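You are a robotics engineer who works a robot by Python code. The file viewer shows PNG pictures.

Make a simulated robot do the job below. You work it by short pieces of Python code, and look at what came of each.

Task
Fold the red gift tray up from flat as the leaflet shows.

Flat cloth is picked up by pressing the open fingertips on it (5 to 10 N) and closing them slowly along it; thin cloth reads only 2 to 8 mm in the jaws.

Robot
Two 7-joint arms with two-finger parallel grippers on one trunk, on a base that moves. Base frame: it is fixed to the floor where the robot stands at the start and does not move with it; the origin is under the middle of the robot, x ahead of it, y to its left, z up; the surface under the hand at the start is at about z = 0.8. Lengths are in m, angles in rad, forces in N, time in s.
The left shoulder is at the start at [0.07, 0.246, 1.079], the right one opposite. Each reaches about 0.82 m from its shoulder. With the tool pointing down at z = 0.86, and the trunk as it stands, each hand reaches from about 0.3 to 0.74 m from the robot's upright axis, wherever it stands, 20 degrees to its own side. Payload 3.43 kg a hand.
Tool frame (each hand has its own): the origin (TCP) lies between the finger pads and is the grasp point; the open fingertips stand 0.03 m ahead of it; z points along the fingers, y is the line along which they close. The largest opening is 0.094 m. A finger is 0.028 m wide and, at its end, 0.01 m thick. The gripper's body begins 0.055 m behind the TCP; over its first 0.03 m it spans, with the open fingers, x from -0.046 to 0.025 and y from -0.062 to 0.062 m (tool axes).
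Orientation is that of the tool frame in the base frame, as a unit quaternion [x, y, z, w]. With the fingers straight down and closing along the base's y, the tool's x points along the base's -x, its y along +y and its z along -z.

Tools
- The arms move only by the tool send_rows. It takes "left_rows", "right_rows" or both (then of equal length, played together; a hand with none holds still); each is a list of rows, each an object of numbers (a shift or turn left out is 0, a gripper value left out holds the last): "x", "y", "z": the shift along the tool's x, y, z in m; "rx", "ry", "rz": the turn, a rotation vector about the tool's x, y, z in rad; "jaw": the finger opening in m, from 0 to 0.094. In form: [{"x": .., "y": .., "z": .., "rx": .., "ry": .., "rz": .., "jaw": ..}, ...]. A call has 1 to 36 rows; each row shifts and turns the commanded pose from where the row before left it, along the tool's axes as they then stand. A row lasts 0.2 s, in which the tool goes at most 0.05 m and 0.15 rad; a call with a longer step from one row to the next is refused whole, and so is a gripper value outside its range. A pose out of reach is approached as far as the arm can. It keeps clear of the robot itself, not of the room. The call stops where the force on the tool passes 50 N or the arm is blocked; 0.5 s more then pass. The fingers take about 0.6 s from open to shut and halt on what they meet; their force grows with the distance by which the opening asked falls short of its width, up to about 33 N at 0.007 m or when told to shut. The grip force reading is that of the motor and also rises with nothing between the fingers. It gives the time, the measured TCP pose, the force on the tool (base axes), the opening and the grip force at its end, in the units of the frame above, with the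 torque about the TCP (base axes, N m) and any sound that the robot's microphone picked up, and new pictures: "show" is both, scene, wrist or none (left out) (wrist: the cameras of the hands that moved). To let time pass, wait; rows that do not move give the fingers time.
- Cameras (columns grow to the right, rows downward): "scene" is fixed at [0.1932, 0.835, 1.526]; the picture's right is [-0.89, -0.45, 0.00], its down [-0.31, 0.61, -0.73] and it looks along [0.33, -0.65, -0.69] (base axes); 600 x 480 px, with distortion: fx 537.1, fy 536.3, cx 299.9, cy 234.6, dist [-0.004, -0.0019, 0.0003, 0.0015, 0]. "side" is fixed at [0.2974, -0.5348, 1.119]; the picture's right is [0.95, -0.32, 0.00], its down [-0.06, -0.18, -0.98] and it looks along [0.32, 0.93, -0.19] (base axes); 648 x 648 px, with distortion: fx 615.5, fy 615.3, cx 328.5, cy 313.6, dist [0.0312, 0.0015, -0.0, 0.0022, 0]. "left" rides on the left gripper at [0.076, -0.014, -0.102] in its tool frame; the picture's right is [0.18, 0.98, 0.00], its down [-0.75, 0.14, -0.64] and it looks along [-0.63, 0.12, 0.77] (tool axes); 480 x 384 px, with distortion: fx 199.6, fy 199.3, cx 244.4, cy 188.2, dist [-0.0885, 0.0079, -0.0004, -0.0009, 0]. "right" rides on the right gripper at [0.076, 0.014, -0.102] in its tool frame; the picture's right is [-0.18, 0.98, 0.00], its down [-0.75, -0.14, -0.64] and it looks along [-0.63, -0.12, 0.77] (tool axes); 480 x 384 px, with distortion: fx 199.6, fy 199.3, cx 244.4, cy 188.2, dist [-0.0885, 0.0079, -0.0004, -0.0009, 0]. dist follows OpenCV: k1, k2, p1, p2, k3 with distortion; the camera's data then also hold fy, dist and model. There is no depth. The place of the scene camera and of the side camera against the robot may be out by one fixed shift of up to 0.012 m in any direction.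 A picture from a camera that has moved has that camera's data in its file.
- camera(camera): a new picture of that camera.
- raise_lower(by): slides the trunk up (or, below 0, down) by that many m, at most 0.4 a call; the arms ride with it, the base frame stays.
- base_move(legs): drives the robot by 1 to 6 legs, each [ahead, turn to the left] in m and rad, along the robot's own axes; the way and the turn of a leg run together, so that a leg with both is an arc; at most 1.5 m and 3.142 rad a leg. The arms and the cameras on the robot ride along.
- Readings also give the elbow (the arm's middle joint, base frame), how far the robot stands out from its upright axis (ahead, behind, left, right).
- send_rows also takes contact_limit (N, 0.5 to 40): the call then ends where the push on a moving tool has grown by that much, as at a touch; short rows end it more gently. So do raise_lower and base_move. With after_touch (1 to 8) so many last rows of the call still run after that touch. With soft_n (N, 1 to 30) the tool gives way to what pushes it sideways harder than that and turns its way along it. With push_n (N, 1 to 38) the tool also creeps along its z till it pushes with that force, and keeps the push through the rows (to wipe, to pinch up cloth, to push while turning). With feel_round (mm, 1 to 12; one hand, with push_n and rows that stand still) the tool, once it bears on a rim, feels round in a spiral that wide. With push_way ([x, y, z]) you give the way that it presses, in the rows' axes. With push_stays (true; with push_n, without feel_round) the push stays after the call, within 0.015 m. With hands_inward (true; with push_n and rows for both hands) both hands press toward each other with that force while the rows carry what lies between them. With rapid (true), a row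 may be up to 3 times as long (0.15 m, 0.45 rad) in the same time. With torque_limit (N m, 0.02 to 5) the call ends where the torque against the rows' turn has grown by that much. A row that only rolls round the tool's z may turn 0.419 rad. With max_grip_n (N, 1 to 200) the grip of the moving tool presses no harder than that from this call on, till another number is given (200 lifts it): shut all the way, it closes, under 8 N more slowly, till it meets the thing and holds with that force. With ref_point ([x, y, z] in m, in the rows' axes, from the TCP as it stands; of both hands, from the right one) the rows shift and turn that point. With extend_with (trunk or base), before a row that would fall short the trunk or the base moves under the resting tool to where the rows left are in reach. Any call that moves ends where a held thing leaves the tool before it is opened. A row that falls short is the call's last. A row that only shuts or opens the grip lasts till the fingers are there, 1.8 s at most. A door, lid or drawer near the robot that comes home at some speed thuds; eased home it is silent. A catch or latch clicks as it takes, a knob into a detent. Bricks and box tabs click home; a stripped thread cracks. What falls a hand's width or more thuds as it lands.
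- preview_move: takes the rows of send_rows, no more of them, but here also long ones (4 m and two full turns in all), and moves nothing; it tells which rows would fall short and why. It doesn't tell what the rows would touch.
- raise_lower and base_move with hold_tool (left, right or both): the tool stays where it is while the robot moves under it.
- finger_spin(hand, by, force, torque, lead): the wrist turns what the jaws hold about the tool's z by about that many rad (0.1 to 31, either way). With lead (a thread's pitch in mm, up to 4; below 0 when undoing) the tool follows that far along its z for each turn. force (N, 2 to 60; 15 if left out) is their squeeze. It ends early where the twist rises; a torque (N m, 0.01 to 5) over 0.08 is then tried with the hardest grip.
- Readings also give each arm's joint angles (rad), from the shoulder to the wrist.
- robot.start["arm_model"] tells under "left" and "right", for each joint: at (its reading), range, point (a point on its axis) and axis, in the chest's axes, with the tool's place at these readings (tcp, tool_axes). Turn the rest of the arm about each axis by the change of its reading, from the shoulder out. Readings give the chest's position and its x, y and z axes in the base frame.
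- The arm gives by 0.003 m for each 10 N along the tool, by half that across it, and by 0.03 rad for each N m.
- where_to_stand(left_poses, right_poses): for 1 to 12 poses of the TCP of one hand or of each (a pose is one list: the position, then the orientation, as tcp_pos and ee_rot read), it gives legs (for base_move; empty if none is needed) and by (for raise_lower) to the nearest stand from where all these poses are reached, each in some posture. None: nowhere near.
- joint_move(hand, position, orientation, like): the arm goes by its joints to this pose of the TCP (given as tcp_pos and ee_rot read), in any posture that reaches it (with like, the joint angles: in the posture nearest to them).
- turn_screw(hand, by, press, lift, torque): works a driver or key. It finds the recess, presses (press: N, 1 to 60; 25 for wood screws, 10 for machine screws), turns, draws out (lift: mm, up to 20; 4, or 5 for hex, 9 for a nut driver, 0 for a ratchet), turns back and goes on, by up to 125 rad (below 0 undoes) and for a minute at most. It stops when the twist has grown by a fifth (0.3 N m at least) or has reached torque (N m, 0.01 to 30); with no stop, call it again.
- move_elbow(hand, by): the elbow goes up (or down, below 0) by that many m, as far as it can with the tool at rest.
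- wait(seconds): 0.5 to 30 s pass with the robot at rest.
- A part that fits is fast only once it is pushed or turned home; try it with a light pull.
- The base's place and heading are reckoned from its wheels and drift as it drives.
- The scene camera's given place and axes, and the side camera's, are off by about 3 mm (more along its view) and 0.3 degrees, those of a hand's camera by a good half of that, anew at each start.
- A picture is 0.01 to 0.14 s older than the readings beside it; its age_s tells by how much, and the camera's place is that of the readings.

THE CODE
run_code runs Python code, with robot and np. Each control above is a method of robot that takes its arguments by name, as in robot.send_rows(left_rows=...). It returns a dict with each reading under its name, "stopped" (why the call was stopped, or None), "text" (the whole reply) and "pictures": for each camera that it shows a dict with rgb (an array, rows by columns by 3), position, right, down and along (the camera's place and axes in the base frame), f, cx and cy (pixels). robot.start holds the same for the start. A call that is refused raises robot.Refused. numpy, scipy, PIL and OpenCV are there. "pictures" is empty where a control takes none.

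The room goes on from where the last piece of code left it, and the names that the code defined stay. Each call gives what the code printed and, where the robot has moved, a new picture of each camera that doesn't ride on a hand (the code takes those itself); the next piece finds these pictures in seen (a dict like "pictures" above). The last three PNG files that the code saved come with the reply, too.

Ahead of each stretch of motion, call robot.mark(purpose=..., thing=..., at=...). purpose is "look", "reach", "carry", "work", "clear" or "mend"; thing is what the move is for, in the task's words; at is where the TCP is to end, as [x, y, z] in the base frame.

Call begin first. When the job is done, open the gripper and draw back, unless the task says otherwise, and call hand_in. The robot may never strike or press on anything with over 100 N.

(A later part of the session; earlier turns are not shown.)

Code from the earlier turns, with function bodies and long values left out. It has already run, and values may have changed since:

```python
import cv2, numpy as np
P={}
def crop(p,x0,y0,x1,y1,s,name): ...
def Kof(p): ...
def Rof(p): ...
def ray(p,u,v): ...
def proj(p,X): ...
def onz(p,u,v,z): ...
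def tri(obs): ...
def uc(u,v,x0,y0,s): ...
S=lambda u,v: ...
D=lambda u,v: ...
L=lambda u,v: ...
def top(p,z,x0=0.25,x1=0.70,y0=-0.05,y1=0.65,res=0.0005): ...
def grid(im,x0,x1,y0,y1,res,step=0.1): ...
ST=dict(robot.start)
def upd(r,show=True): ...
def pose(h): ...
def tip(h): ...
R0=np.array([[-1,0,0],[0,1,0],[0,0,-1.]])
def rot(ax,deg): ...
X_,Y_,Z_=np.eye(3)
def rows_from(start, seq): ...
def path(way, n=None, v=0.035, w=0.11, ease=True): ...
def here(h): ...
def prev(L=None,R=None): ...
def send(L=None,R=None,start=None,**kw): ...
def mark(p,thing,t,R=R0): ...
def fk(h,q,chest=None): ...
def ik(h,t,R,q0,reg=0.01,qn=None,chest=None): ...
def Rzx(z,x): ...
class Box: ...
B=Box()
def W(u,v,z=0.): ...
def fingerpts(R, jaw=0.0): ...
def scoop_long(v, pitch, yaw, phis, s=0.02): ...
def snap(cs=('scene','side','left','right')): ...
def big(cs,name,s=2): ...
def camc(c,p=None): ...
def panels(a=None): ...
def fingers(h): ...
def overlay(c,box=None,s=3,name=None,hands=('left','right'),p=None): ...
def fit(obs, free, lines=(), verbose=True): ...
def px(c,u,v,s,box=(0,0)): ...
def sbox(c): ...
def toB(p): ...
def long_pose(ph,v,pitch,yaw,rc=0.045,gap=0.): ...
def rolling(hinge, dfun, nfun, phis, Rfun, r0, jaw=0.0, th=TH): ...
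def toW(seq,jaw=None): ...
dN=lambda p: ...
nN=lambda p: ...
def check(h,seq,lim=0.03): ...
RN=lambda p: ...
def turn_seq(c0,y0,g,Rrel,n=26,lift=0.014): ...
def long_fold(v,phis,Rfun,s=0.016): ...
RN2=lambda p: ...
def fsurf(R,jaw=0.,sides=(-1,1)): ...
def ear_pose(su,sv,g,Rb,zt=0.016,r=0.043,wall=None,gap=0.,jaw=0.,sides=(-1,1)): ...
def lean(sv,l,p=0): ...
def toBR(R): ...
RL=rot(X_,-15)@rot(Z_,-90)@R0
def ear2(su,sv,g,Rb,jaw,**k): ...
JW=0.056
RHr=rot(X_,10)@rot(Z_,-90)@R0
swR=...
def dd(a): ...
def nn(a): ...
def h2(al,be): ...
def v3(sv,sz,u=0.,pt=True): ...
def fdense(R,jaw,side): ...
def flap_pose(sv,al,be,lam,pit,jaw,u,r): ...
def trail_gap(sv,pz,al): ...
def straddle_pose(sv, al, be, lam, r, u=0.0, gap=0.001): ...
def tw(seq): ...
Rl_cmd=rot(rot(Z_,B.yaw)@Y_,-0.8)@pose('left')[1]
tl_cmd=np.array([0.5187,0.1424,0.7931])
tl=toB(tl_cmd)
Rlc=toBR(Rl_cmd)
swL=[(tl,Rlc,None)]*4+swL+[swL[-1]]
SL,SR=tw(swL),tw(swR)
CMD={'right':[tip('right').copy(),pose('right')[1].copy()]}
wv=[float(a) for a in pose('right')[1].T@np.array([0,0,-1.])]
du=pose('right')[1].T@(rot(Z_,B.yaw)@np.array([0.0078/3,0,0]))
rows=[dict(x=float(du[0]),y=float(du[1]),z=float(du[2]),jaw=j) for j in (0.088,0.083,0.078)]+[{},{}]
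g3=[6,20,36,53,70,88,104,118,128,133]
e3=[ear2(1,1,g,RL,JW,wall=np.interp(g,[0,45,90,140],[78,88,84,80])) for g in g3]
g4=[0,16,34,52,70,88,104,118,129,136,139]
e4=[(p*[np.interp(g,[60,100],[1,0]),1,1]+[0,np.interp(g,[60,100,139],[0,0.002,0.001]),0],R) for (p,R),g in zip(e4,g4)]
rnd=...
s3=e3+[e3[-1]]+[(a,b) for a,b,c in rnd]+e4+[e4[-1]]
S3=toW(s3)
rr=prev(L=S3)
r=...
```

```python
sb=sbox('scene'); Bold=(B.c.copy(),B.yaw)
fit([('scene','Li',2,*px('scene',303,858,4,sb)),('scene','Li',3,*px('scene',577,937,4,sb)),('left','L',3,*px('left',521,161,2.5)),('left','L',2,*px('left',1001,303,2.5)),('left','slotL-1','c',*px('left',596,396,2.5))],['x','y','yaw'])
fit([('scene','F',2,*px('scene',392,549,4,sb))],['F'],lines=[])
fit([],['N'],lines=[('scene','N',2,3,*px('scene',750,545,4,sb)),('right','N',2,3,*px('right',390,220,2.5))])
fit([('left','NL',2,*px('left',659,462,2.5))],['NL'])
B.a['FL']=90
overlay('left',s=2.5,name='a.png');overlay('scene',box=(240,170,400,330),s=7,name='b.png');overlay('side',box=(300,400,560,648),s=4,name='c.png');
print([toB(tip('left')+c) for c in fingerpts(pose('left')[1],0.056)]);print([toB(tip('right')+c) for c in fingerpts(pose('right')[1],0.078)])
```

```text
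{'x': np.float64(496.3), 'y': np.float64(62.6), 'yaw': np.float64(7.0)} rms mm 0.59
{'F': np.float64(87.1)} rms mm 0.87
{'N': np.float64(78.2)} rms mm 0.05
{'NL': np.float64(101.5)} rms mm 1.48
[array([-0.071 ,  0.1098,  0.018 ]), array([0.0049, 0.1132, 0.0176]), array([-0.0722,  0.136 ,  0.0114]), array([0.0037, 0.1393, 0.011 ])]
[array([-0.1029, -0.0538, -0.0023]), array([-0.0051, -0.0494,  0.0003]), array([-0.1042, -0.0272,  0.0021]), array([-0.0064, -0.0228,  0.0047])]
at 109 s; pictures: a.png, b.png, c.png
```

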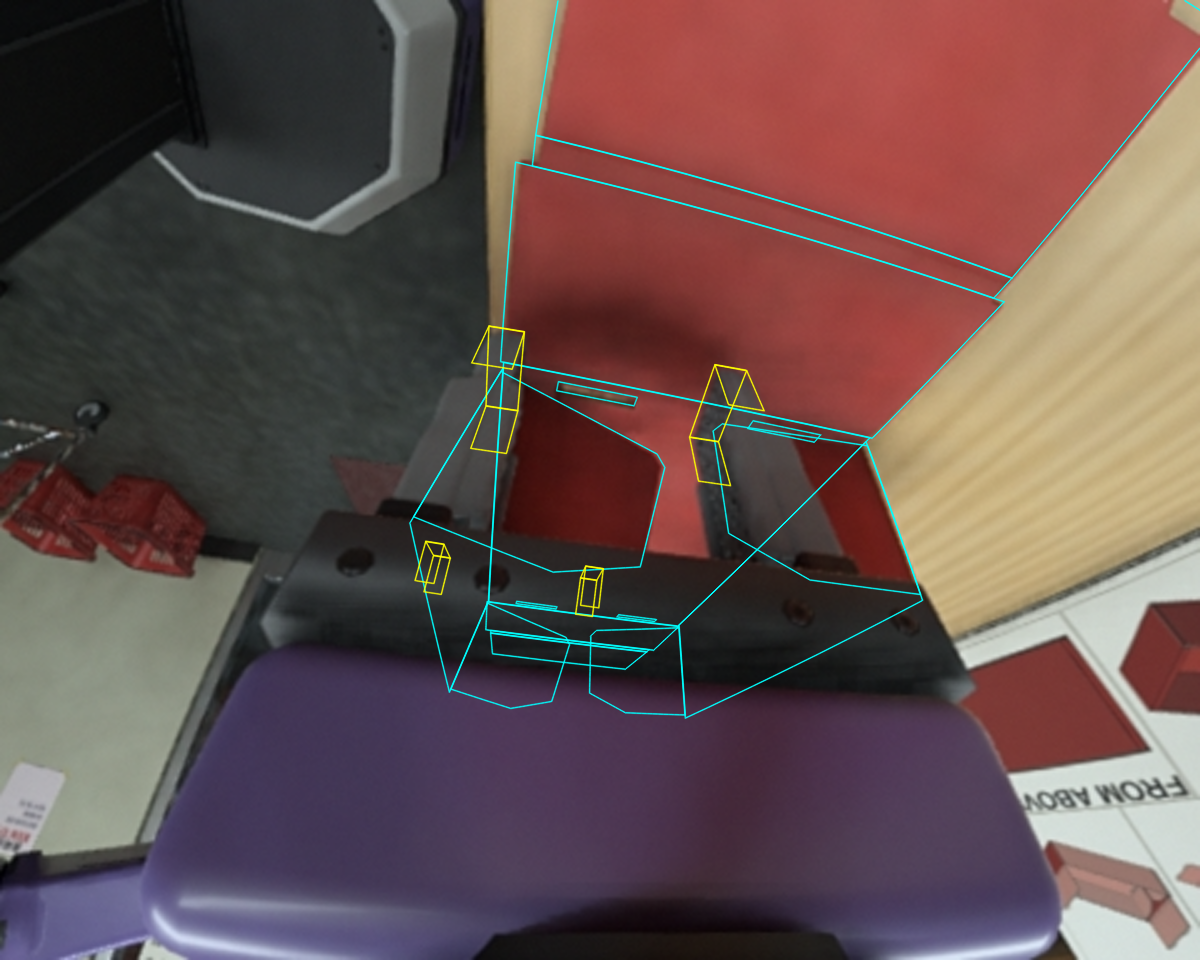

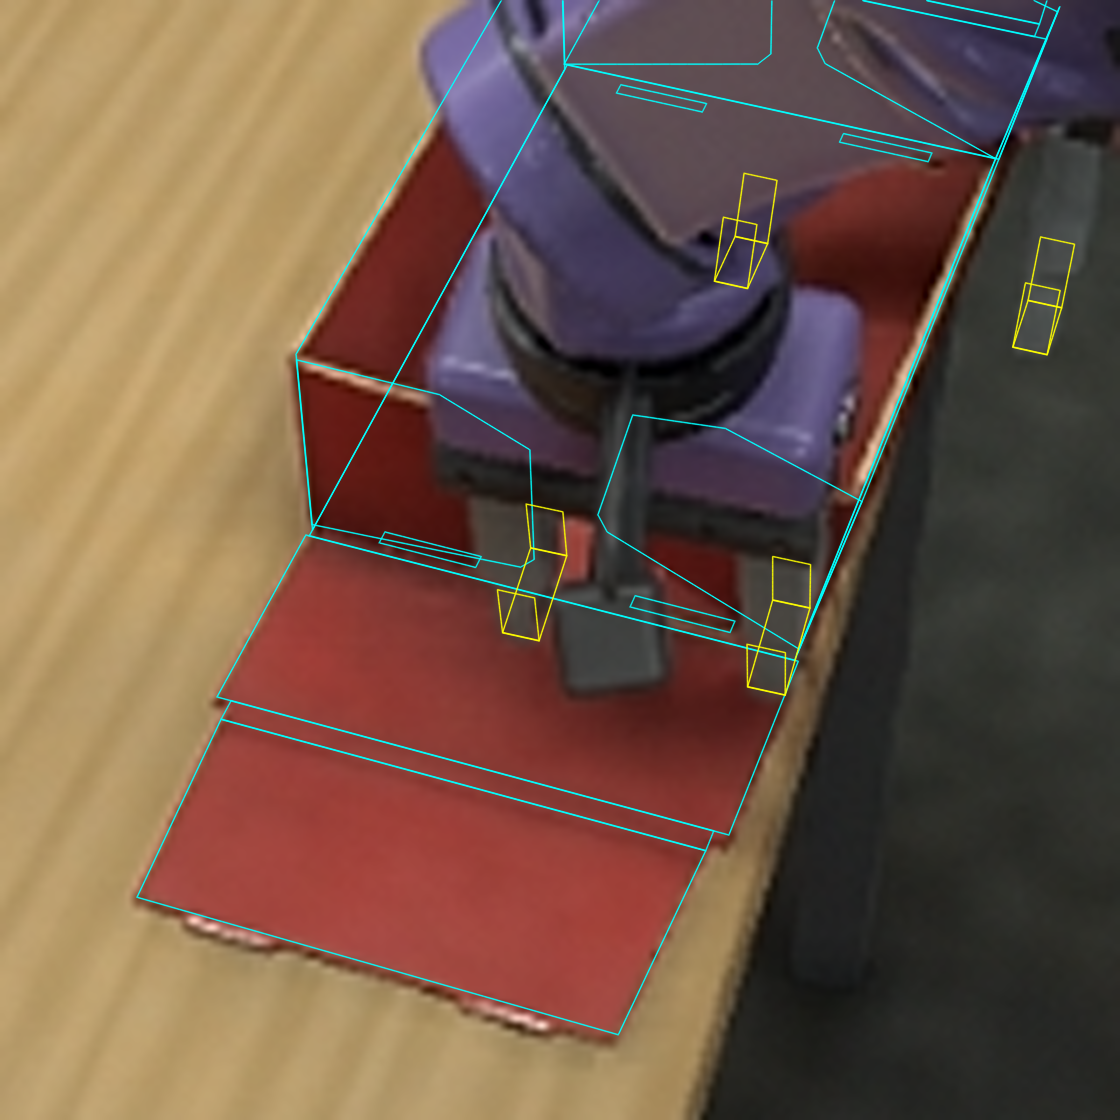

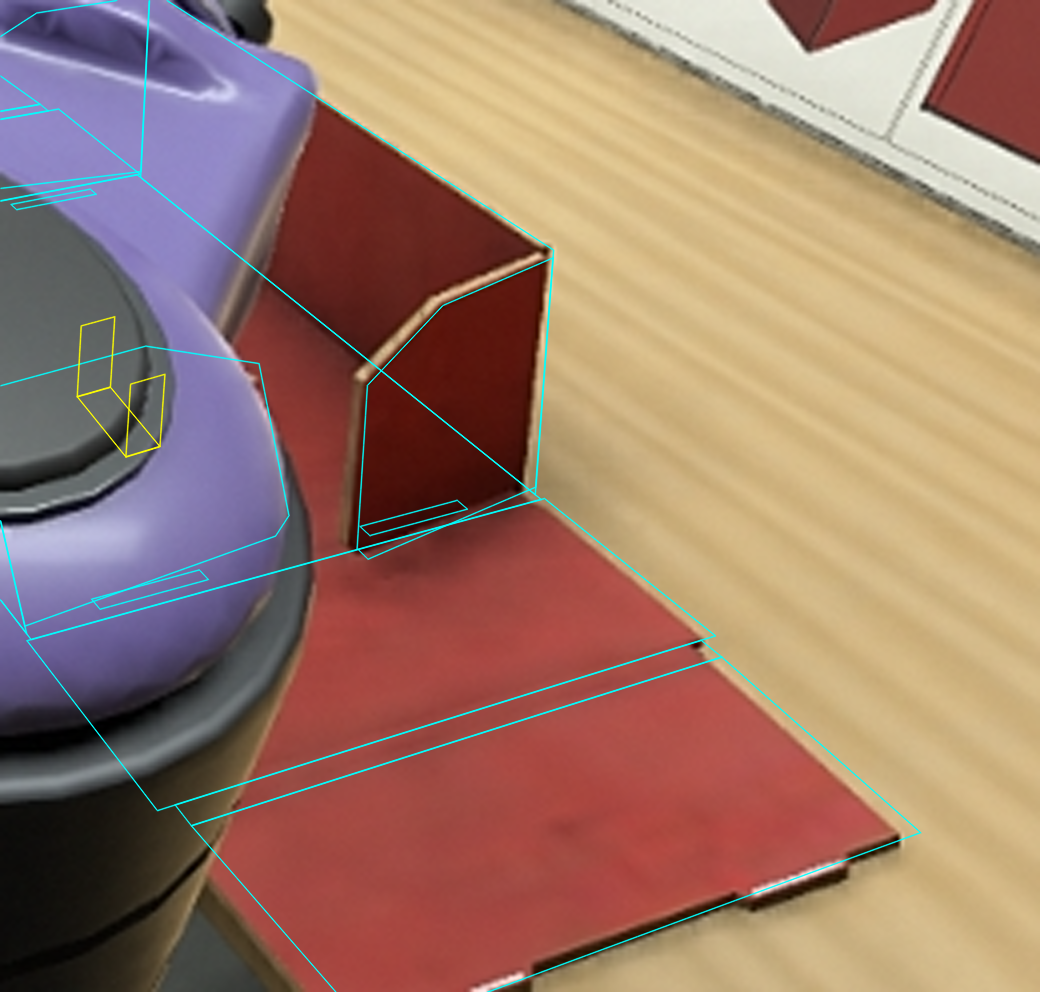

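```python
for uv in [(487,10),(489,290)]: print('table edge',onz(camc('left'),*px('left',*uv,2.5),0.7985))
cm=S3[-1]; c0=toB(cm[0]); print(c0,toB(tip('left')))
st={'left':(cm[0]-0.03*cm[1][:,2],cm[1])}
sl=[(np.array(p),RL) for p in [(-0.032,0.128,0.016),(-0.028,0.132,0.016),(-0.018,0.133,0.016),(-0.008,0.132,0.016),(-0.002,0.128,0.016),(0,0.121,0.016),(0,0.113,0.016),(0,0.105,0.016),(0,0.098,0.016),(0,0.093,0.016),(0,0.0895,0.016),(0,0.088,0.016)]]
sl[0]=(sl[0][0],rot(Z_,2)@RL)
SL=toW(sl); check('left',SL)
mark('mend','red gift tray (centre the fingers on the left ears and overbend both)',SL[-1][0],SL[-1][1])
r=send(L=SL[:4],start=st)
print(toB(tip('left')))
if abs(r['left_ft_force'][1])<6 and not r['stopped']:
    r=send(L=SL[4:],start={'left':(SL[3][0]-0.03*SL[3][1][:,2],SL[3][1])},contact_limit=8)
snap(); B.a.update(FL=138,NL=138,F=80,N=78); print(toB(tip('left')))
overlay('left',s=2.5,name='a.png');overlay('scene',box=(240,170,400,330),s=7,name='b.png');overlay('right',s=2.5,name='c.png');
```

```text
table edge [0.3932 0.2562 0.7985]
table edge [0.405  0.1894 0.7985]
[-0.0318  0.1195  0.016 ] [-0.0337  0.1246  0.0145]
left steps mm [ 4  6 10 10  7  7  8  8  7  5  4  1]
t 110.0 stopped: None
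  left tip [0.4704 0.1928 0.8175] z [ 0.0293 -0.2539 -0.9668] F [-4.9, 1.8, 1.7] M [0.03, 0.05, -0.09] jaw 0.0561 0.1 q [2.409, 0.607, 0.377, 1.962, -0.546, -0.78, -0.726]
  right tip [0.4466 0.0192 0.8043] z [-0.0012  0.1725 -0.985 ] F [3.4, -2.6, 15.3] M [-0.1, -0.76, -0.13] jaw 0.0788 1.6 q [1.197, 0.396, 1.806, 1.756, 0.698, 1.876, -1.047]
left joints allow a turn about the tool's z of: [2.793, -4.887]
chest position: [-0.0012, -0.0001, 1.0769]
stops so far: 2, the hardest at 61 N
[-0.0099  0.1323  0.0155]
t 111.2 stopped: stopped in row 3 (left hand): the force on the tool changed by as much as was asked; the commanded pose now lies on the row's line, as far along as the tool got
  left tip [0.4775 0.1916 0.8185] z [ 0.0309 -0.2483 -0.9682] F [-0.5, 3.1, 0.9] M [0.04, -0.03, -0.05] jaw 0.0559 0.0 q [2.395, 0.593, 0.389, 1.937, -0.536, -0.791, -0.733]
  right tip [0.4492 0.0187 0.8026] z [-0.0006  0.1696 -0.9855] F [3.8, -2.8, 15.7] M [-0.16, -0.8, -0.17] jaw 0.0788 1.5 q [1.197, 0.396, 1.806, 1.758, 0.696, 1.876, -1.045]
left joints allow a turn about the tool's z of: [2.793, -4.887]
chest position: [-0.0008, -0.0001, 1.0769]
stops so far: 2, the hardest at 61 N
stopped in row 3 (left hand): the force on the tool changed by as much as was asked; the commanded pose now lies on the row's line, as far along as the tool got
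[-0.003   0.1302  0.0165]
at 111 s; pictures: scene, side, a.png, b.png, c.png
```

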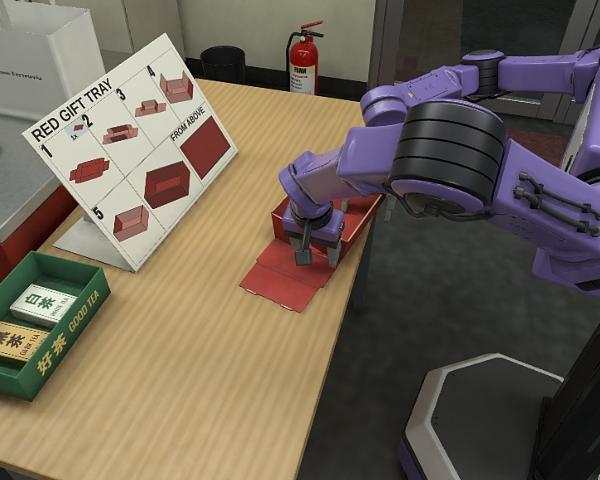

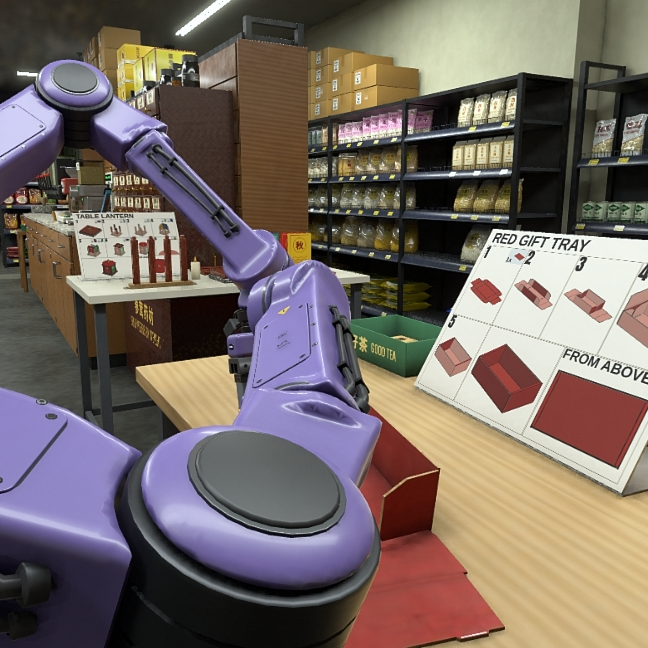

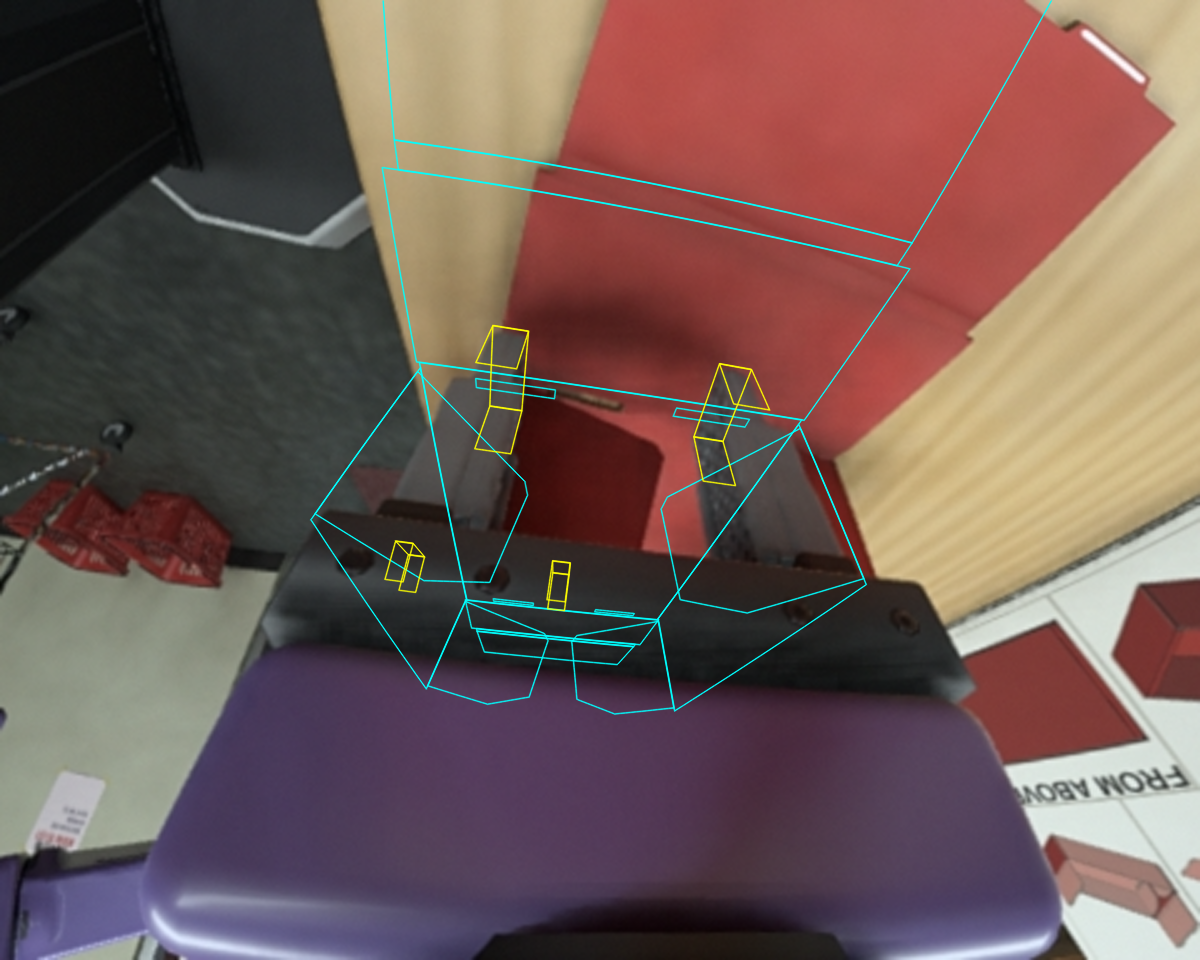

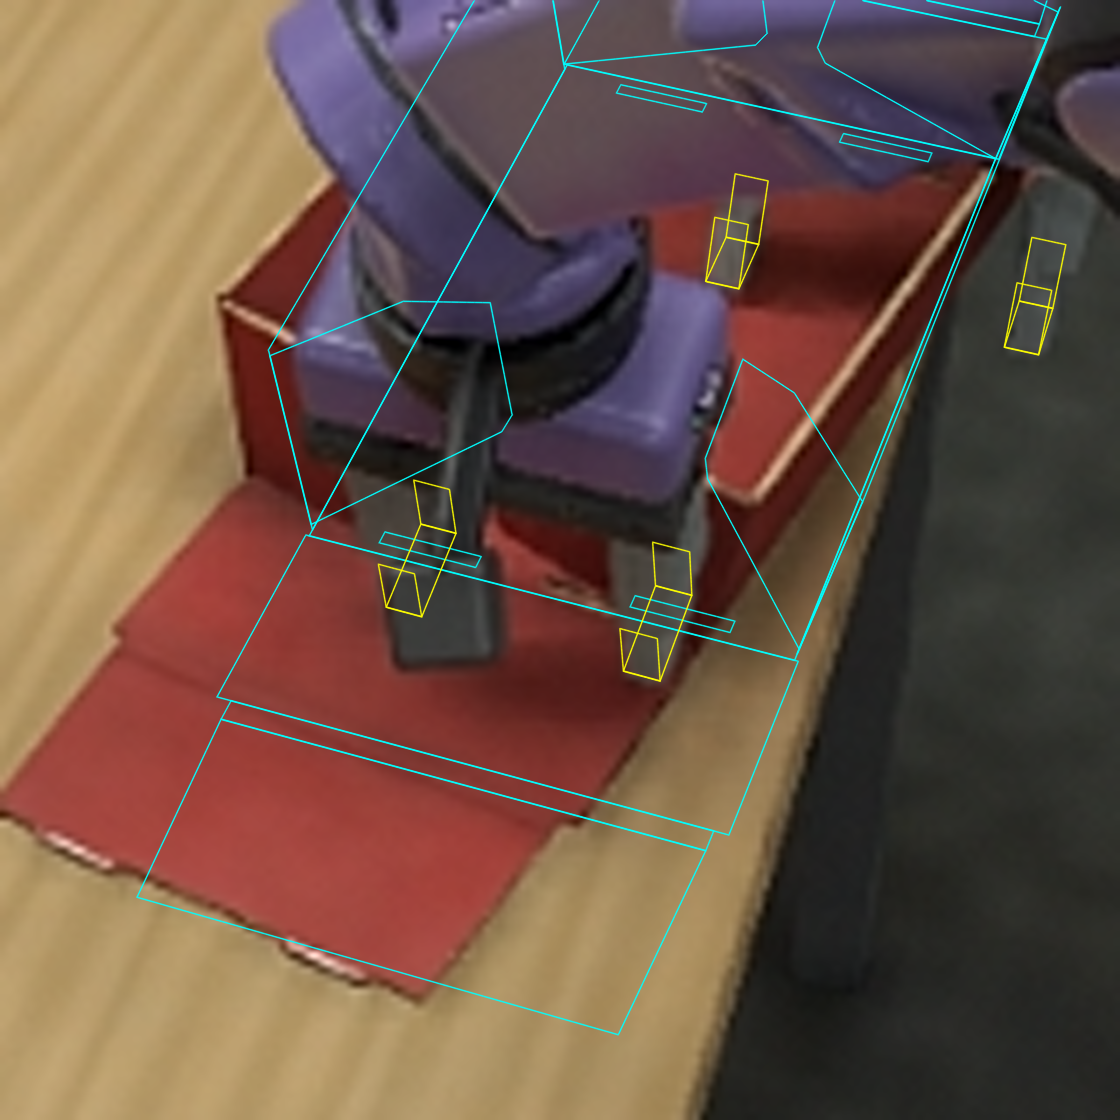

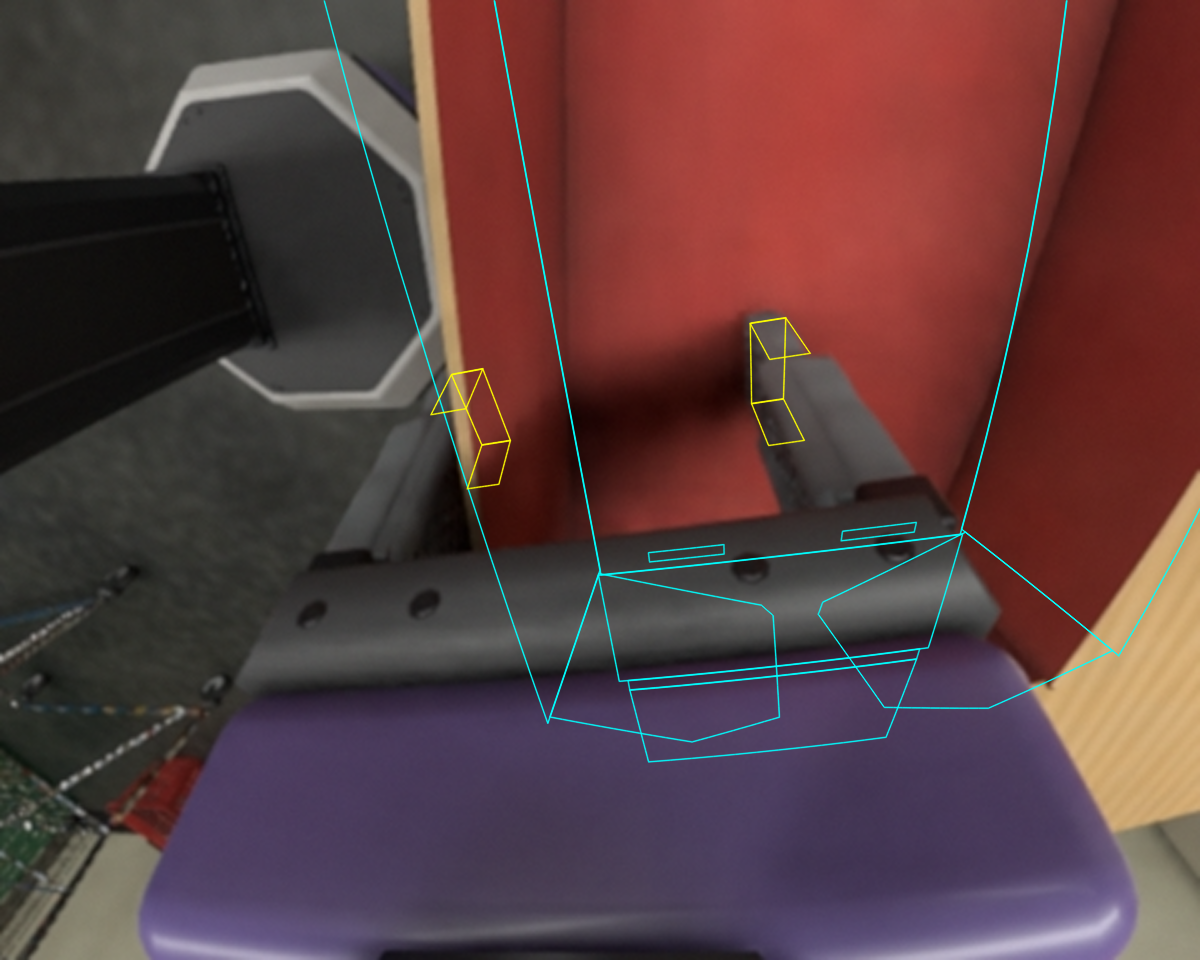

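```python
bx=(240,170,400,330)
fit([('scene','Li',3,*px('scene',424,998,7,bx)),('left','L',3,*px('left',537,170,2.5)),('left','L',2,*px('left',972,339,2.5)),('left','Li',2,*px('left',1174,124,2.5))],['x','y','yaw'])
fit([('scene','F',2,*px('scene',222,298,7,bx)),('scene','N',2,*px('scene',755,498,7,bx))],['F','N'])
fit([('left','NL',2,*px('left',663,457,2.5))],['NL'])
B.a['FL']=85
overlay('left',s=2.5,name='a.png');overlay('scene',box=(230,170,400,330),s=7,name='b.png');crop(P['left'],170,130,330,230,7,'c.png')
print([toB(tip('left')+c) for c in fingerpts(pose('left')[1],0.056)]);print([toB(tip('right')+c) for c in fingerpts(pose('right')[1],0.078)])
```

```text
{'x': np.float64(502.7), 'y': np.float64(59.8), 'yaw': np.float64(-2.8)} rms mm 0.78
{'F': np.float64(83.5), 'N': np.float64(77.9)} rms mm 1.11
{'NL': np.float64(91.0)} rms mm 0.37
[array([-0.0669,  0.1113,  0.0197]), array([0.0081, 0.1236, 0.0199]), array([-0.0711,  0.1372,  0.013 ]), array([0.0039, 0.1494, 0.0132])]
[array([-0.0963, -0.0673, -0.003 ]), array([-0.0007, -0.046 , -0.0002]), array([-0.1022, -0.0414,  0.0015]), array([-0.0066, -0.02  ,  0.0043])]
at 111 s; pictures: a.png, b.png, c.png
```

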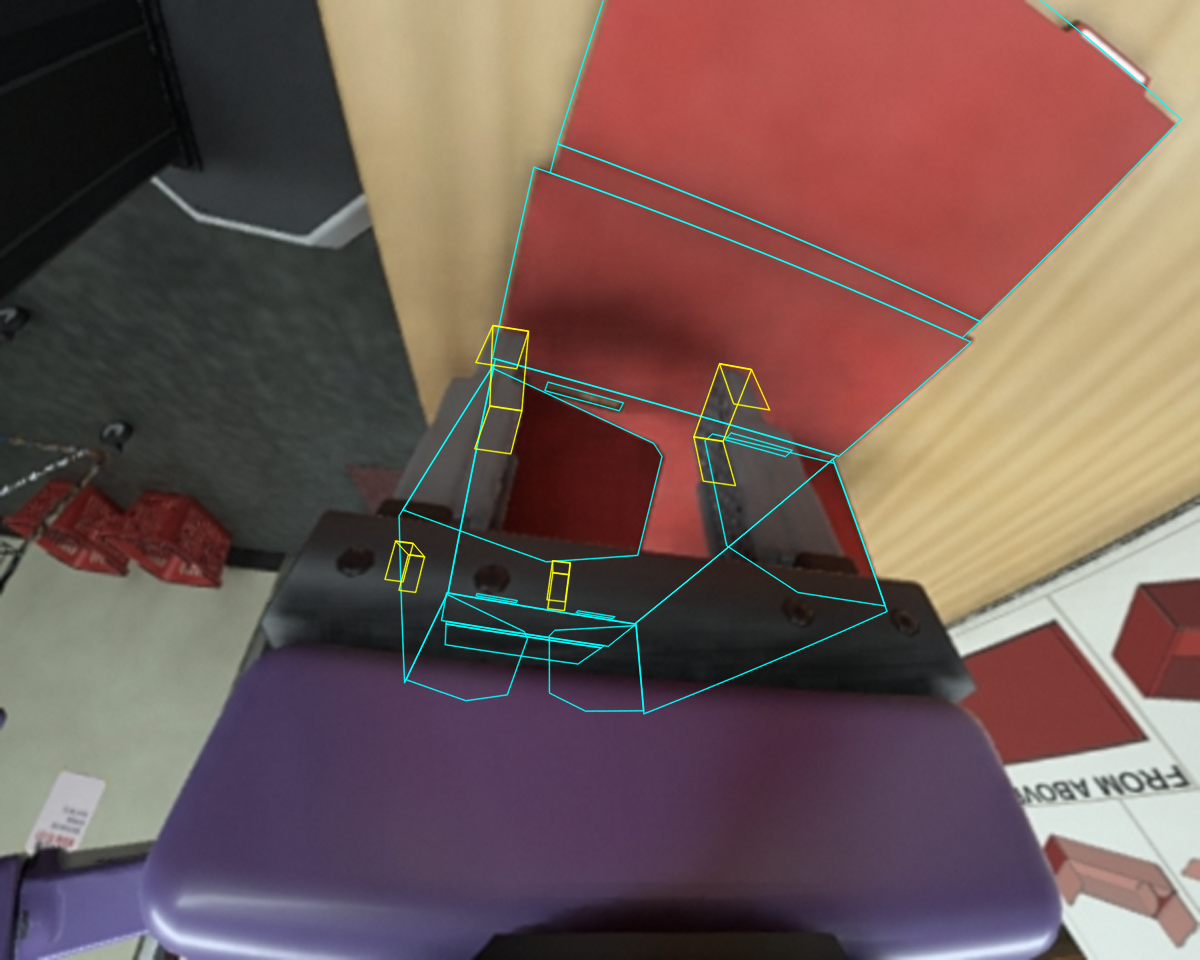

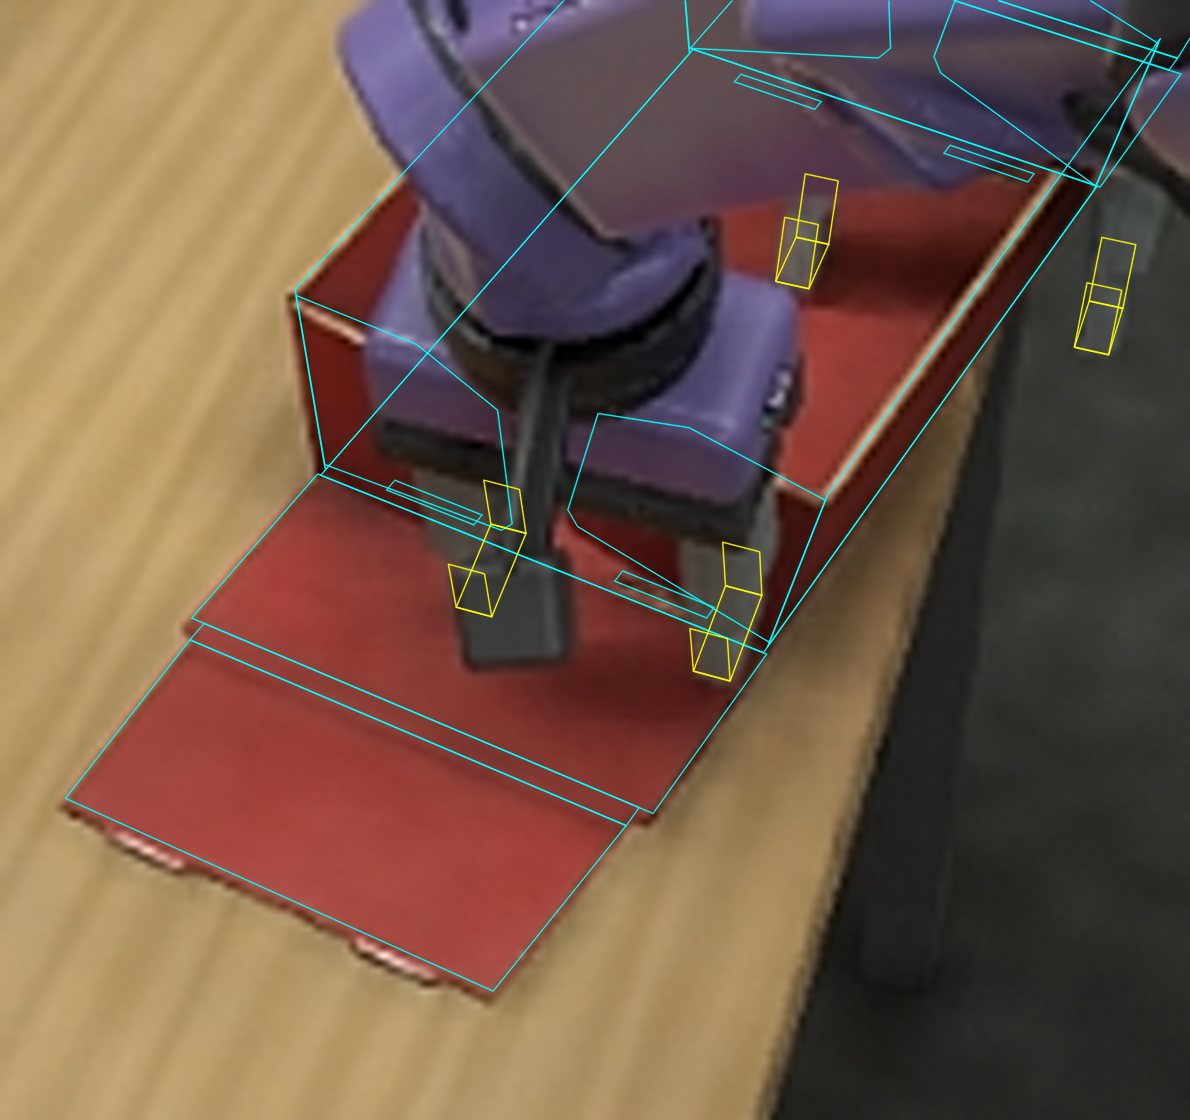

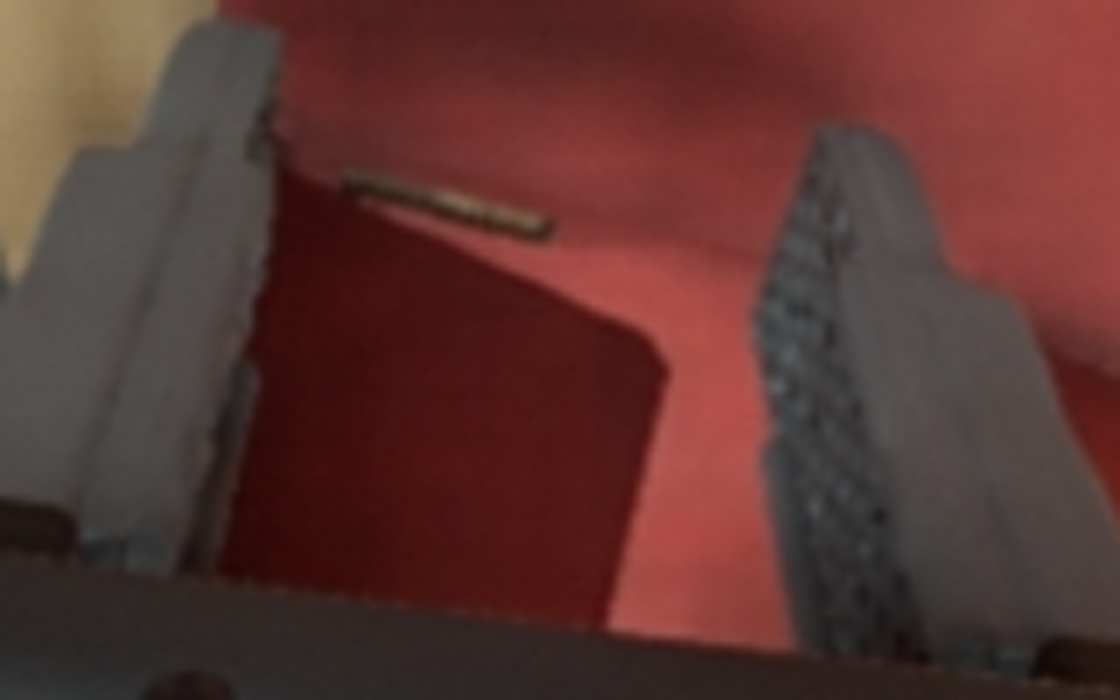

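```python
tl=toB(tip('left')); Rlc=toBR(pose('left')[1]); print(tl)
out=path([(tl,Rlc,0),(tl+[-0.002,0.012,0],rot(Z_,5)@RL,0),(np.array([-0.034,0.156,0.017]),RL,0)],n=5)
SL=toW([(a,b) for a,b,c in out]); check('left',SL)
mark('mend','red gift tray (free the finger from the ear\'s root)',SL[-1][0],SL[-1][1])
r=send(L=SL)
Rr_cmd=CMD['right'][1]; tr_cmd=np.array([0.446,0.0195,0.796])
Rp_=rot(Y_,-6)@RHr
sr=path([(toB(tr_cmd),toBR(Rr_cmd),0.078),(toB(tr_cmd)+[0,0,0.013],toBR(Rr_cmd),0.078),(np.array([-0.062,-0.047,0.013]),rot(Z_,4)@rot(Y_,-3)@RHr,0.062),(np.array([-0.0705,-0.048,0.013]),Rp_,0.04)],n=7)
SR=tw(sr); check('right',SR)
mark('mend','red gift tray (pinch the near wall to hold the tray firmly)',SR[-1][0],SR[-1][1])
r=send(R=SR,start={'right':(tr_cmd-0.03*Rr_cmd[:,2],Rr_cmd)})
print(toB(tip('left')),toB(tip('right')))
snap(); B.a.update(NL=50,FL=70)
overlay('left',s=2.5,name='a.png');overlay('scene',box=(230,170,400,330),s=7,name='b.png');overlay('right',s=2.5,name='c.png');
```

```text
[-0.0315  0.1304  0.0165]
left steps mm [2 7 9 6 2]
t 113.2 stopped: None
  left tip [0.475  0.2158 0.8184] z [-0.0128 -0.262  -0.965 ] F [0.0, 0.4, 0.4] M [0.03, -0.01, 0.02] jaw 0.0568 0.0 q [2.375, 0.696, 0.401, 1.901, -0.531, -0.908, -0.906]
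  right tip [0.4492 0.0187 0.8026] z [-0.0011  0.1724 -0.985 ] F [2.2, -3.4, 16.5] M [-0.16, -0.84, -0.14] jaw 0.0788 2.0 q [1.197, 0.396, 1.806, 1.758, 0.696, 1.876, -1.045]
left joints allow a turn about the tool's z of: [2.443, -5.061]
chest position: [-0.0014, -0.0, 1.0779]
stops so far: 2, the hardest at 61 N
right steps mm [3 8 4 4 4 5 2]
t 115.0 stopped: None
  left tip [0.4767 0.2172 0.8166] z [-0.0108 -0.2605 -0.9654] F [-0.5, -0.5, -0.4] M [-0.01, -0.01, -0.03] jaw 0.0568 0.1 q [2.374, 0.696, 0.401, 1.901, -0.531, -0.908, -0.908]
  right tip [0.4269 0.0151 0.8147] z [ 0.1113  0.1683 -0.9794] F [-0.1, 0.8, -0.2] M [-0.06, -0.01, 0.02] jaw 0.0399 0.1 q [1.182, 0.445, 1.81, 1.936, 0.567, 1.901, -0.731]
right joints allow a turn about the tool's z of: [4.887, -2.618]
chest position: [0.0009, 0.0014, 1.0769]
stops so far: 2, the hardest at 61 N
[-0.0336  0.1559  0.0146] [-0.0735 -0.0483  0.0127]
at 115 s; pictures: scene, side, a.png, b.png, c.png
```

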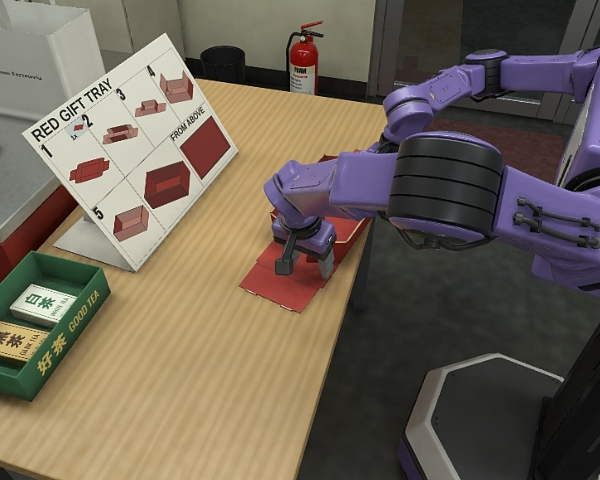

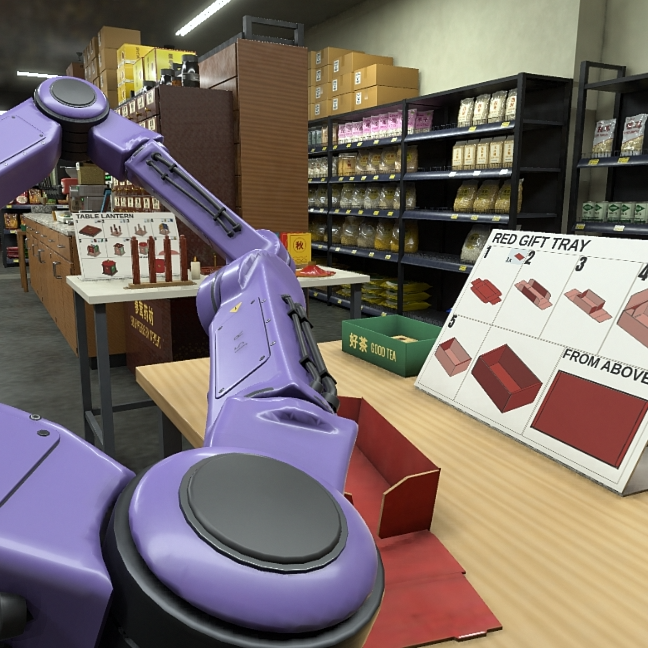

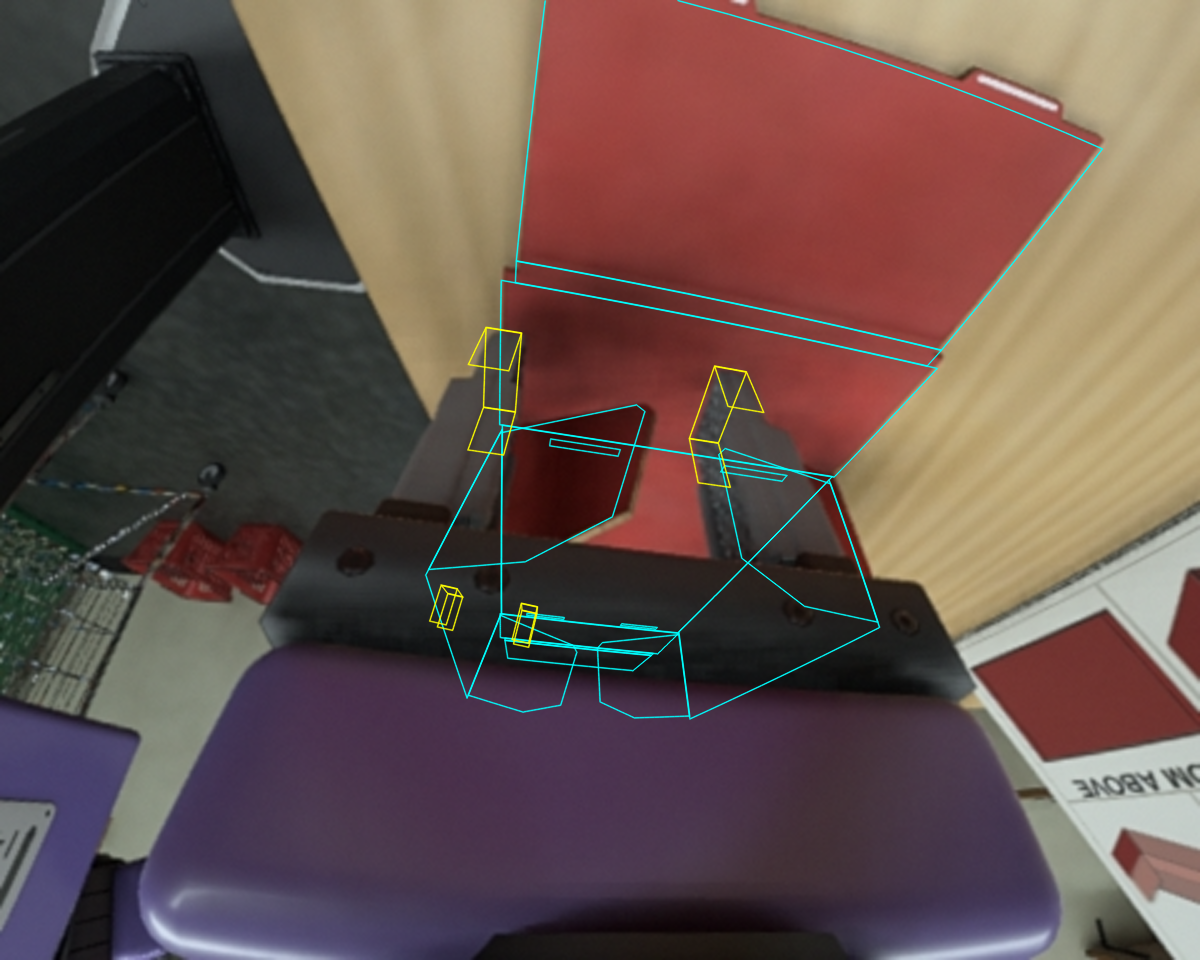

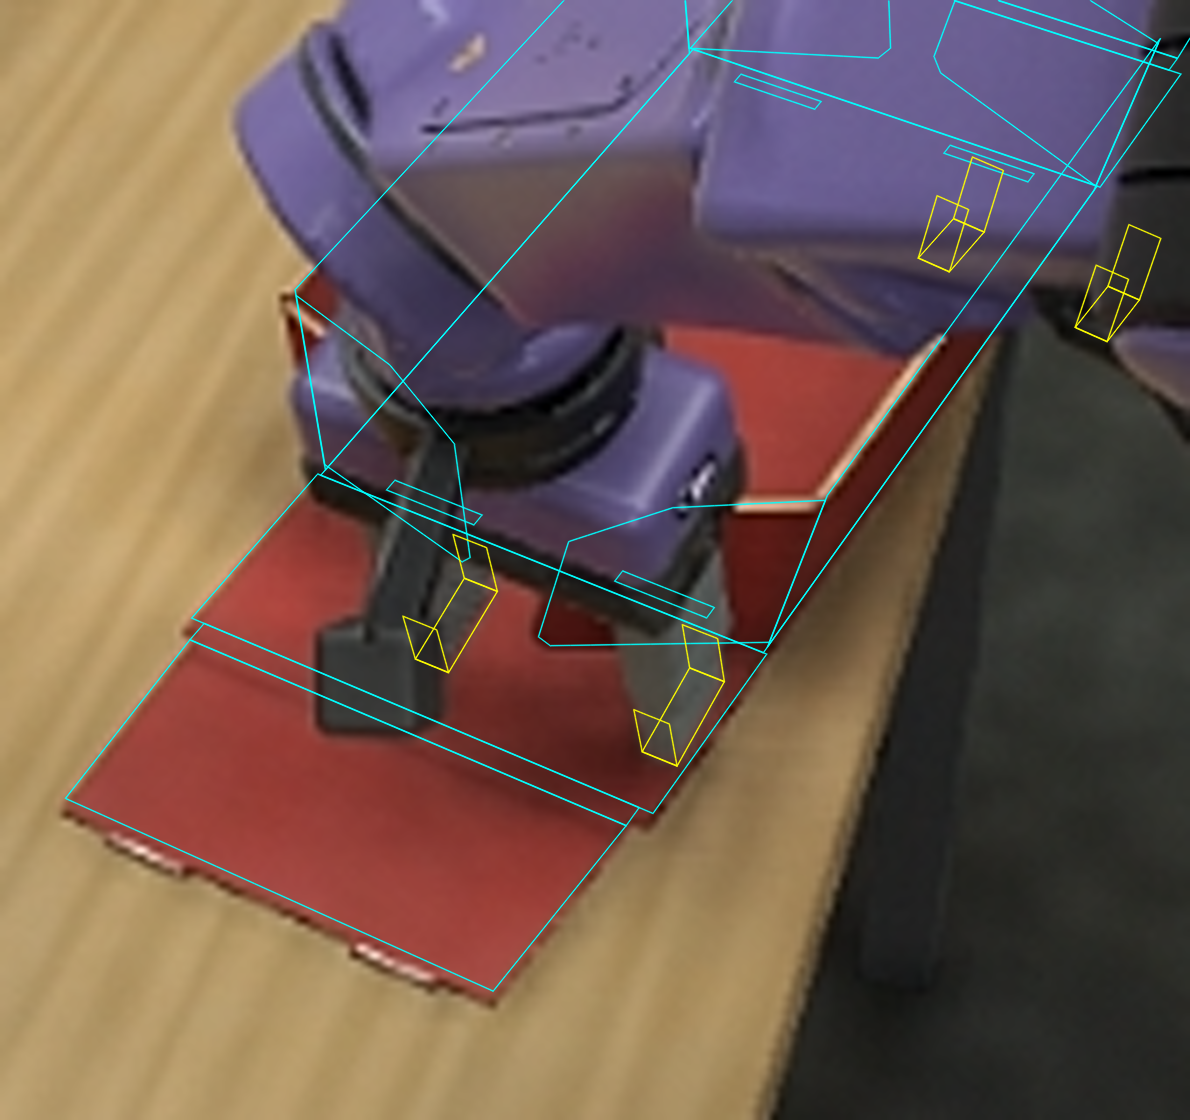

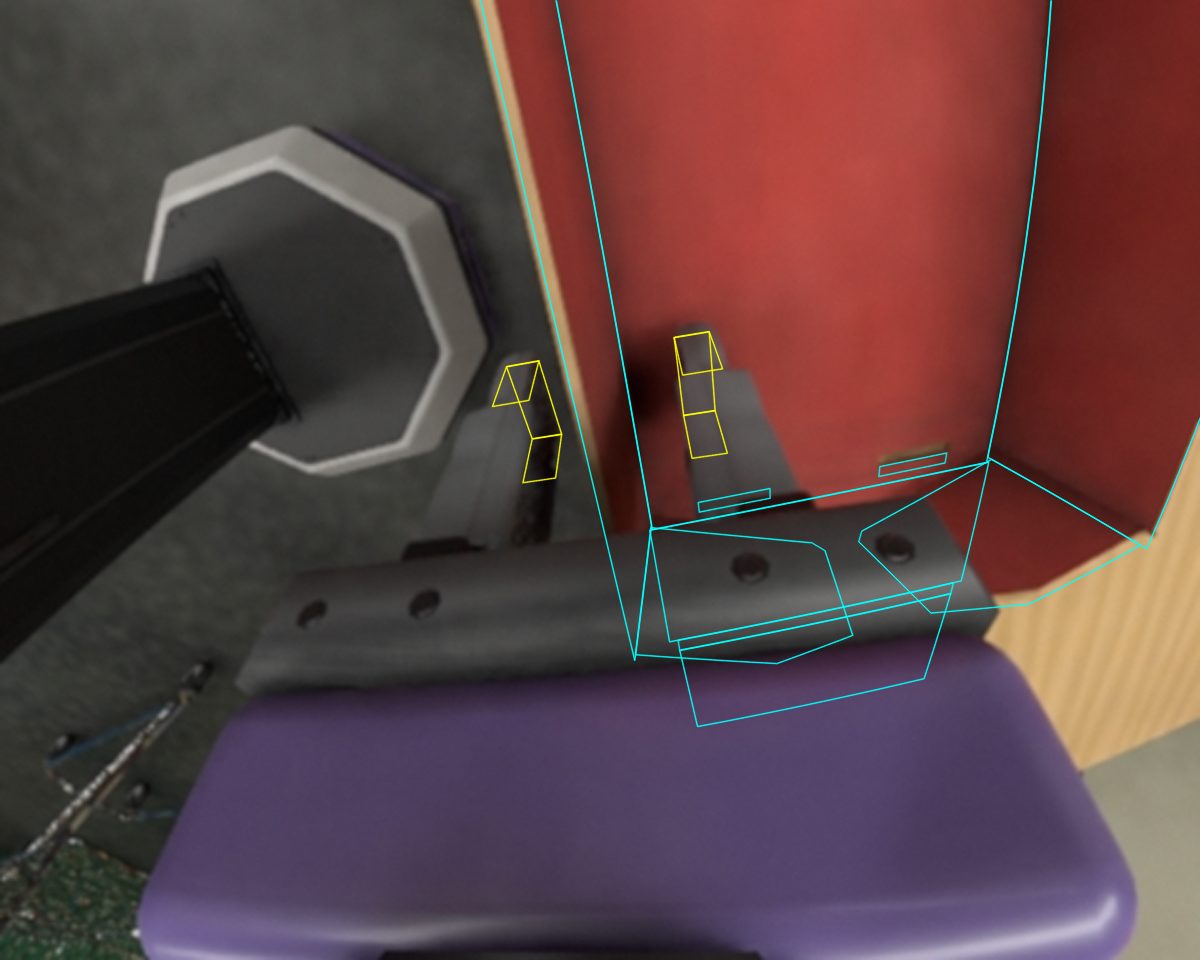

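```python
tr=tip('right'); Rr=pose('right')[1]
mark('mend','red gift tray (pinch the near wall to hold the tray firmly)',W(-0.0705,-0.048,0.013),Rr)
sh=rot(Z_,B.yaw)@np.array([0.003,0,0])
r=send(R=[(tr+sh,Rr,0.02),(tr+sh,Rr,0.0),(tr+sh,Rr,0.0),(tr+sh,Rr,0.0)])
snap()
overlay('left',s=2.5,name='a.png');overlay('side',box=(300,380,560,648),s=4,name='b.png');overlay('right',s=2.5,name='c.png');
```

```text
t 116.1 stopped: None
  left tip [0.4766 0.2172 0.8165] z [-0.011  -0.2607 -0.9654] F [0.6, 0.5, 0.2] M [-0.02, 0.01, -0.01] jaw 0.0568 0.1 q [2.374, 0.696, 0.401, 1.901, -0.532, -0.908, -0.908]
  right tip [0.4317 0.0143 0.8143] z [ 0.1143  0.168  -0.9791] F [-0.5, 0.3, 1.7] M [-0.1, -0.01, 0.03] jaw 0.0068 32.9 q [1.185, 0.442, 1.81, 1.923, 0.571, 1.897, -0.738]
right joints allow a turn about the tool's z of: [4.887, -2.618]
chest position: [0.0008, 0.0014, 1.0769]
stops so far: 2, the hardest at 61 N
at 116 s; pictures: scene, side, a.png, b.png, c.png
```

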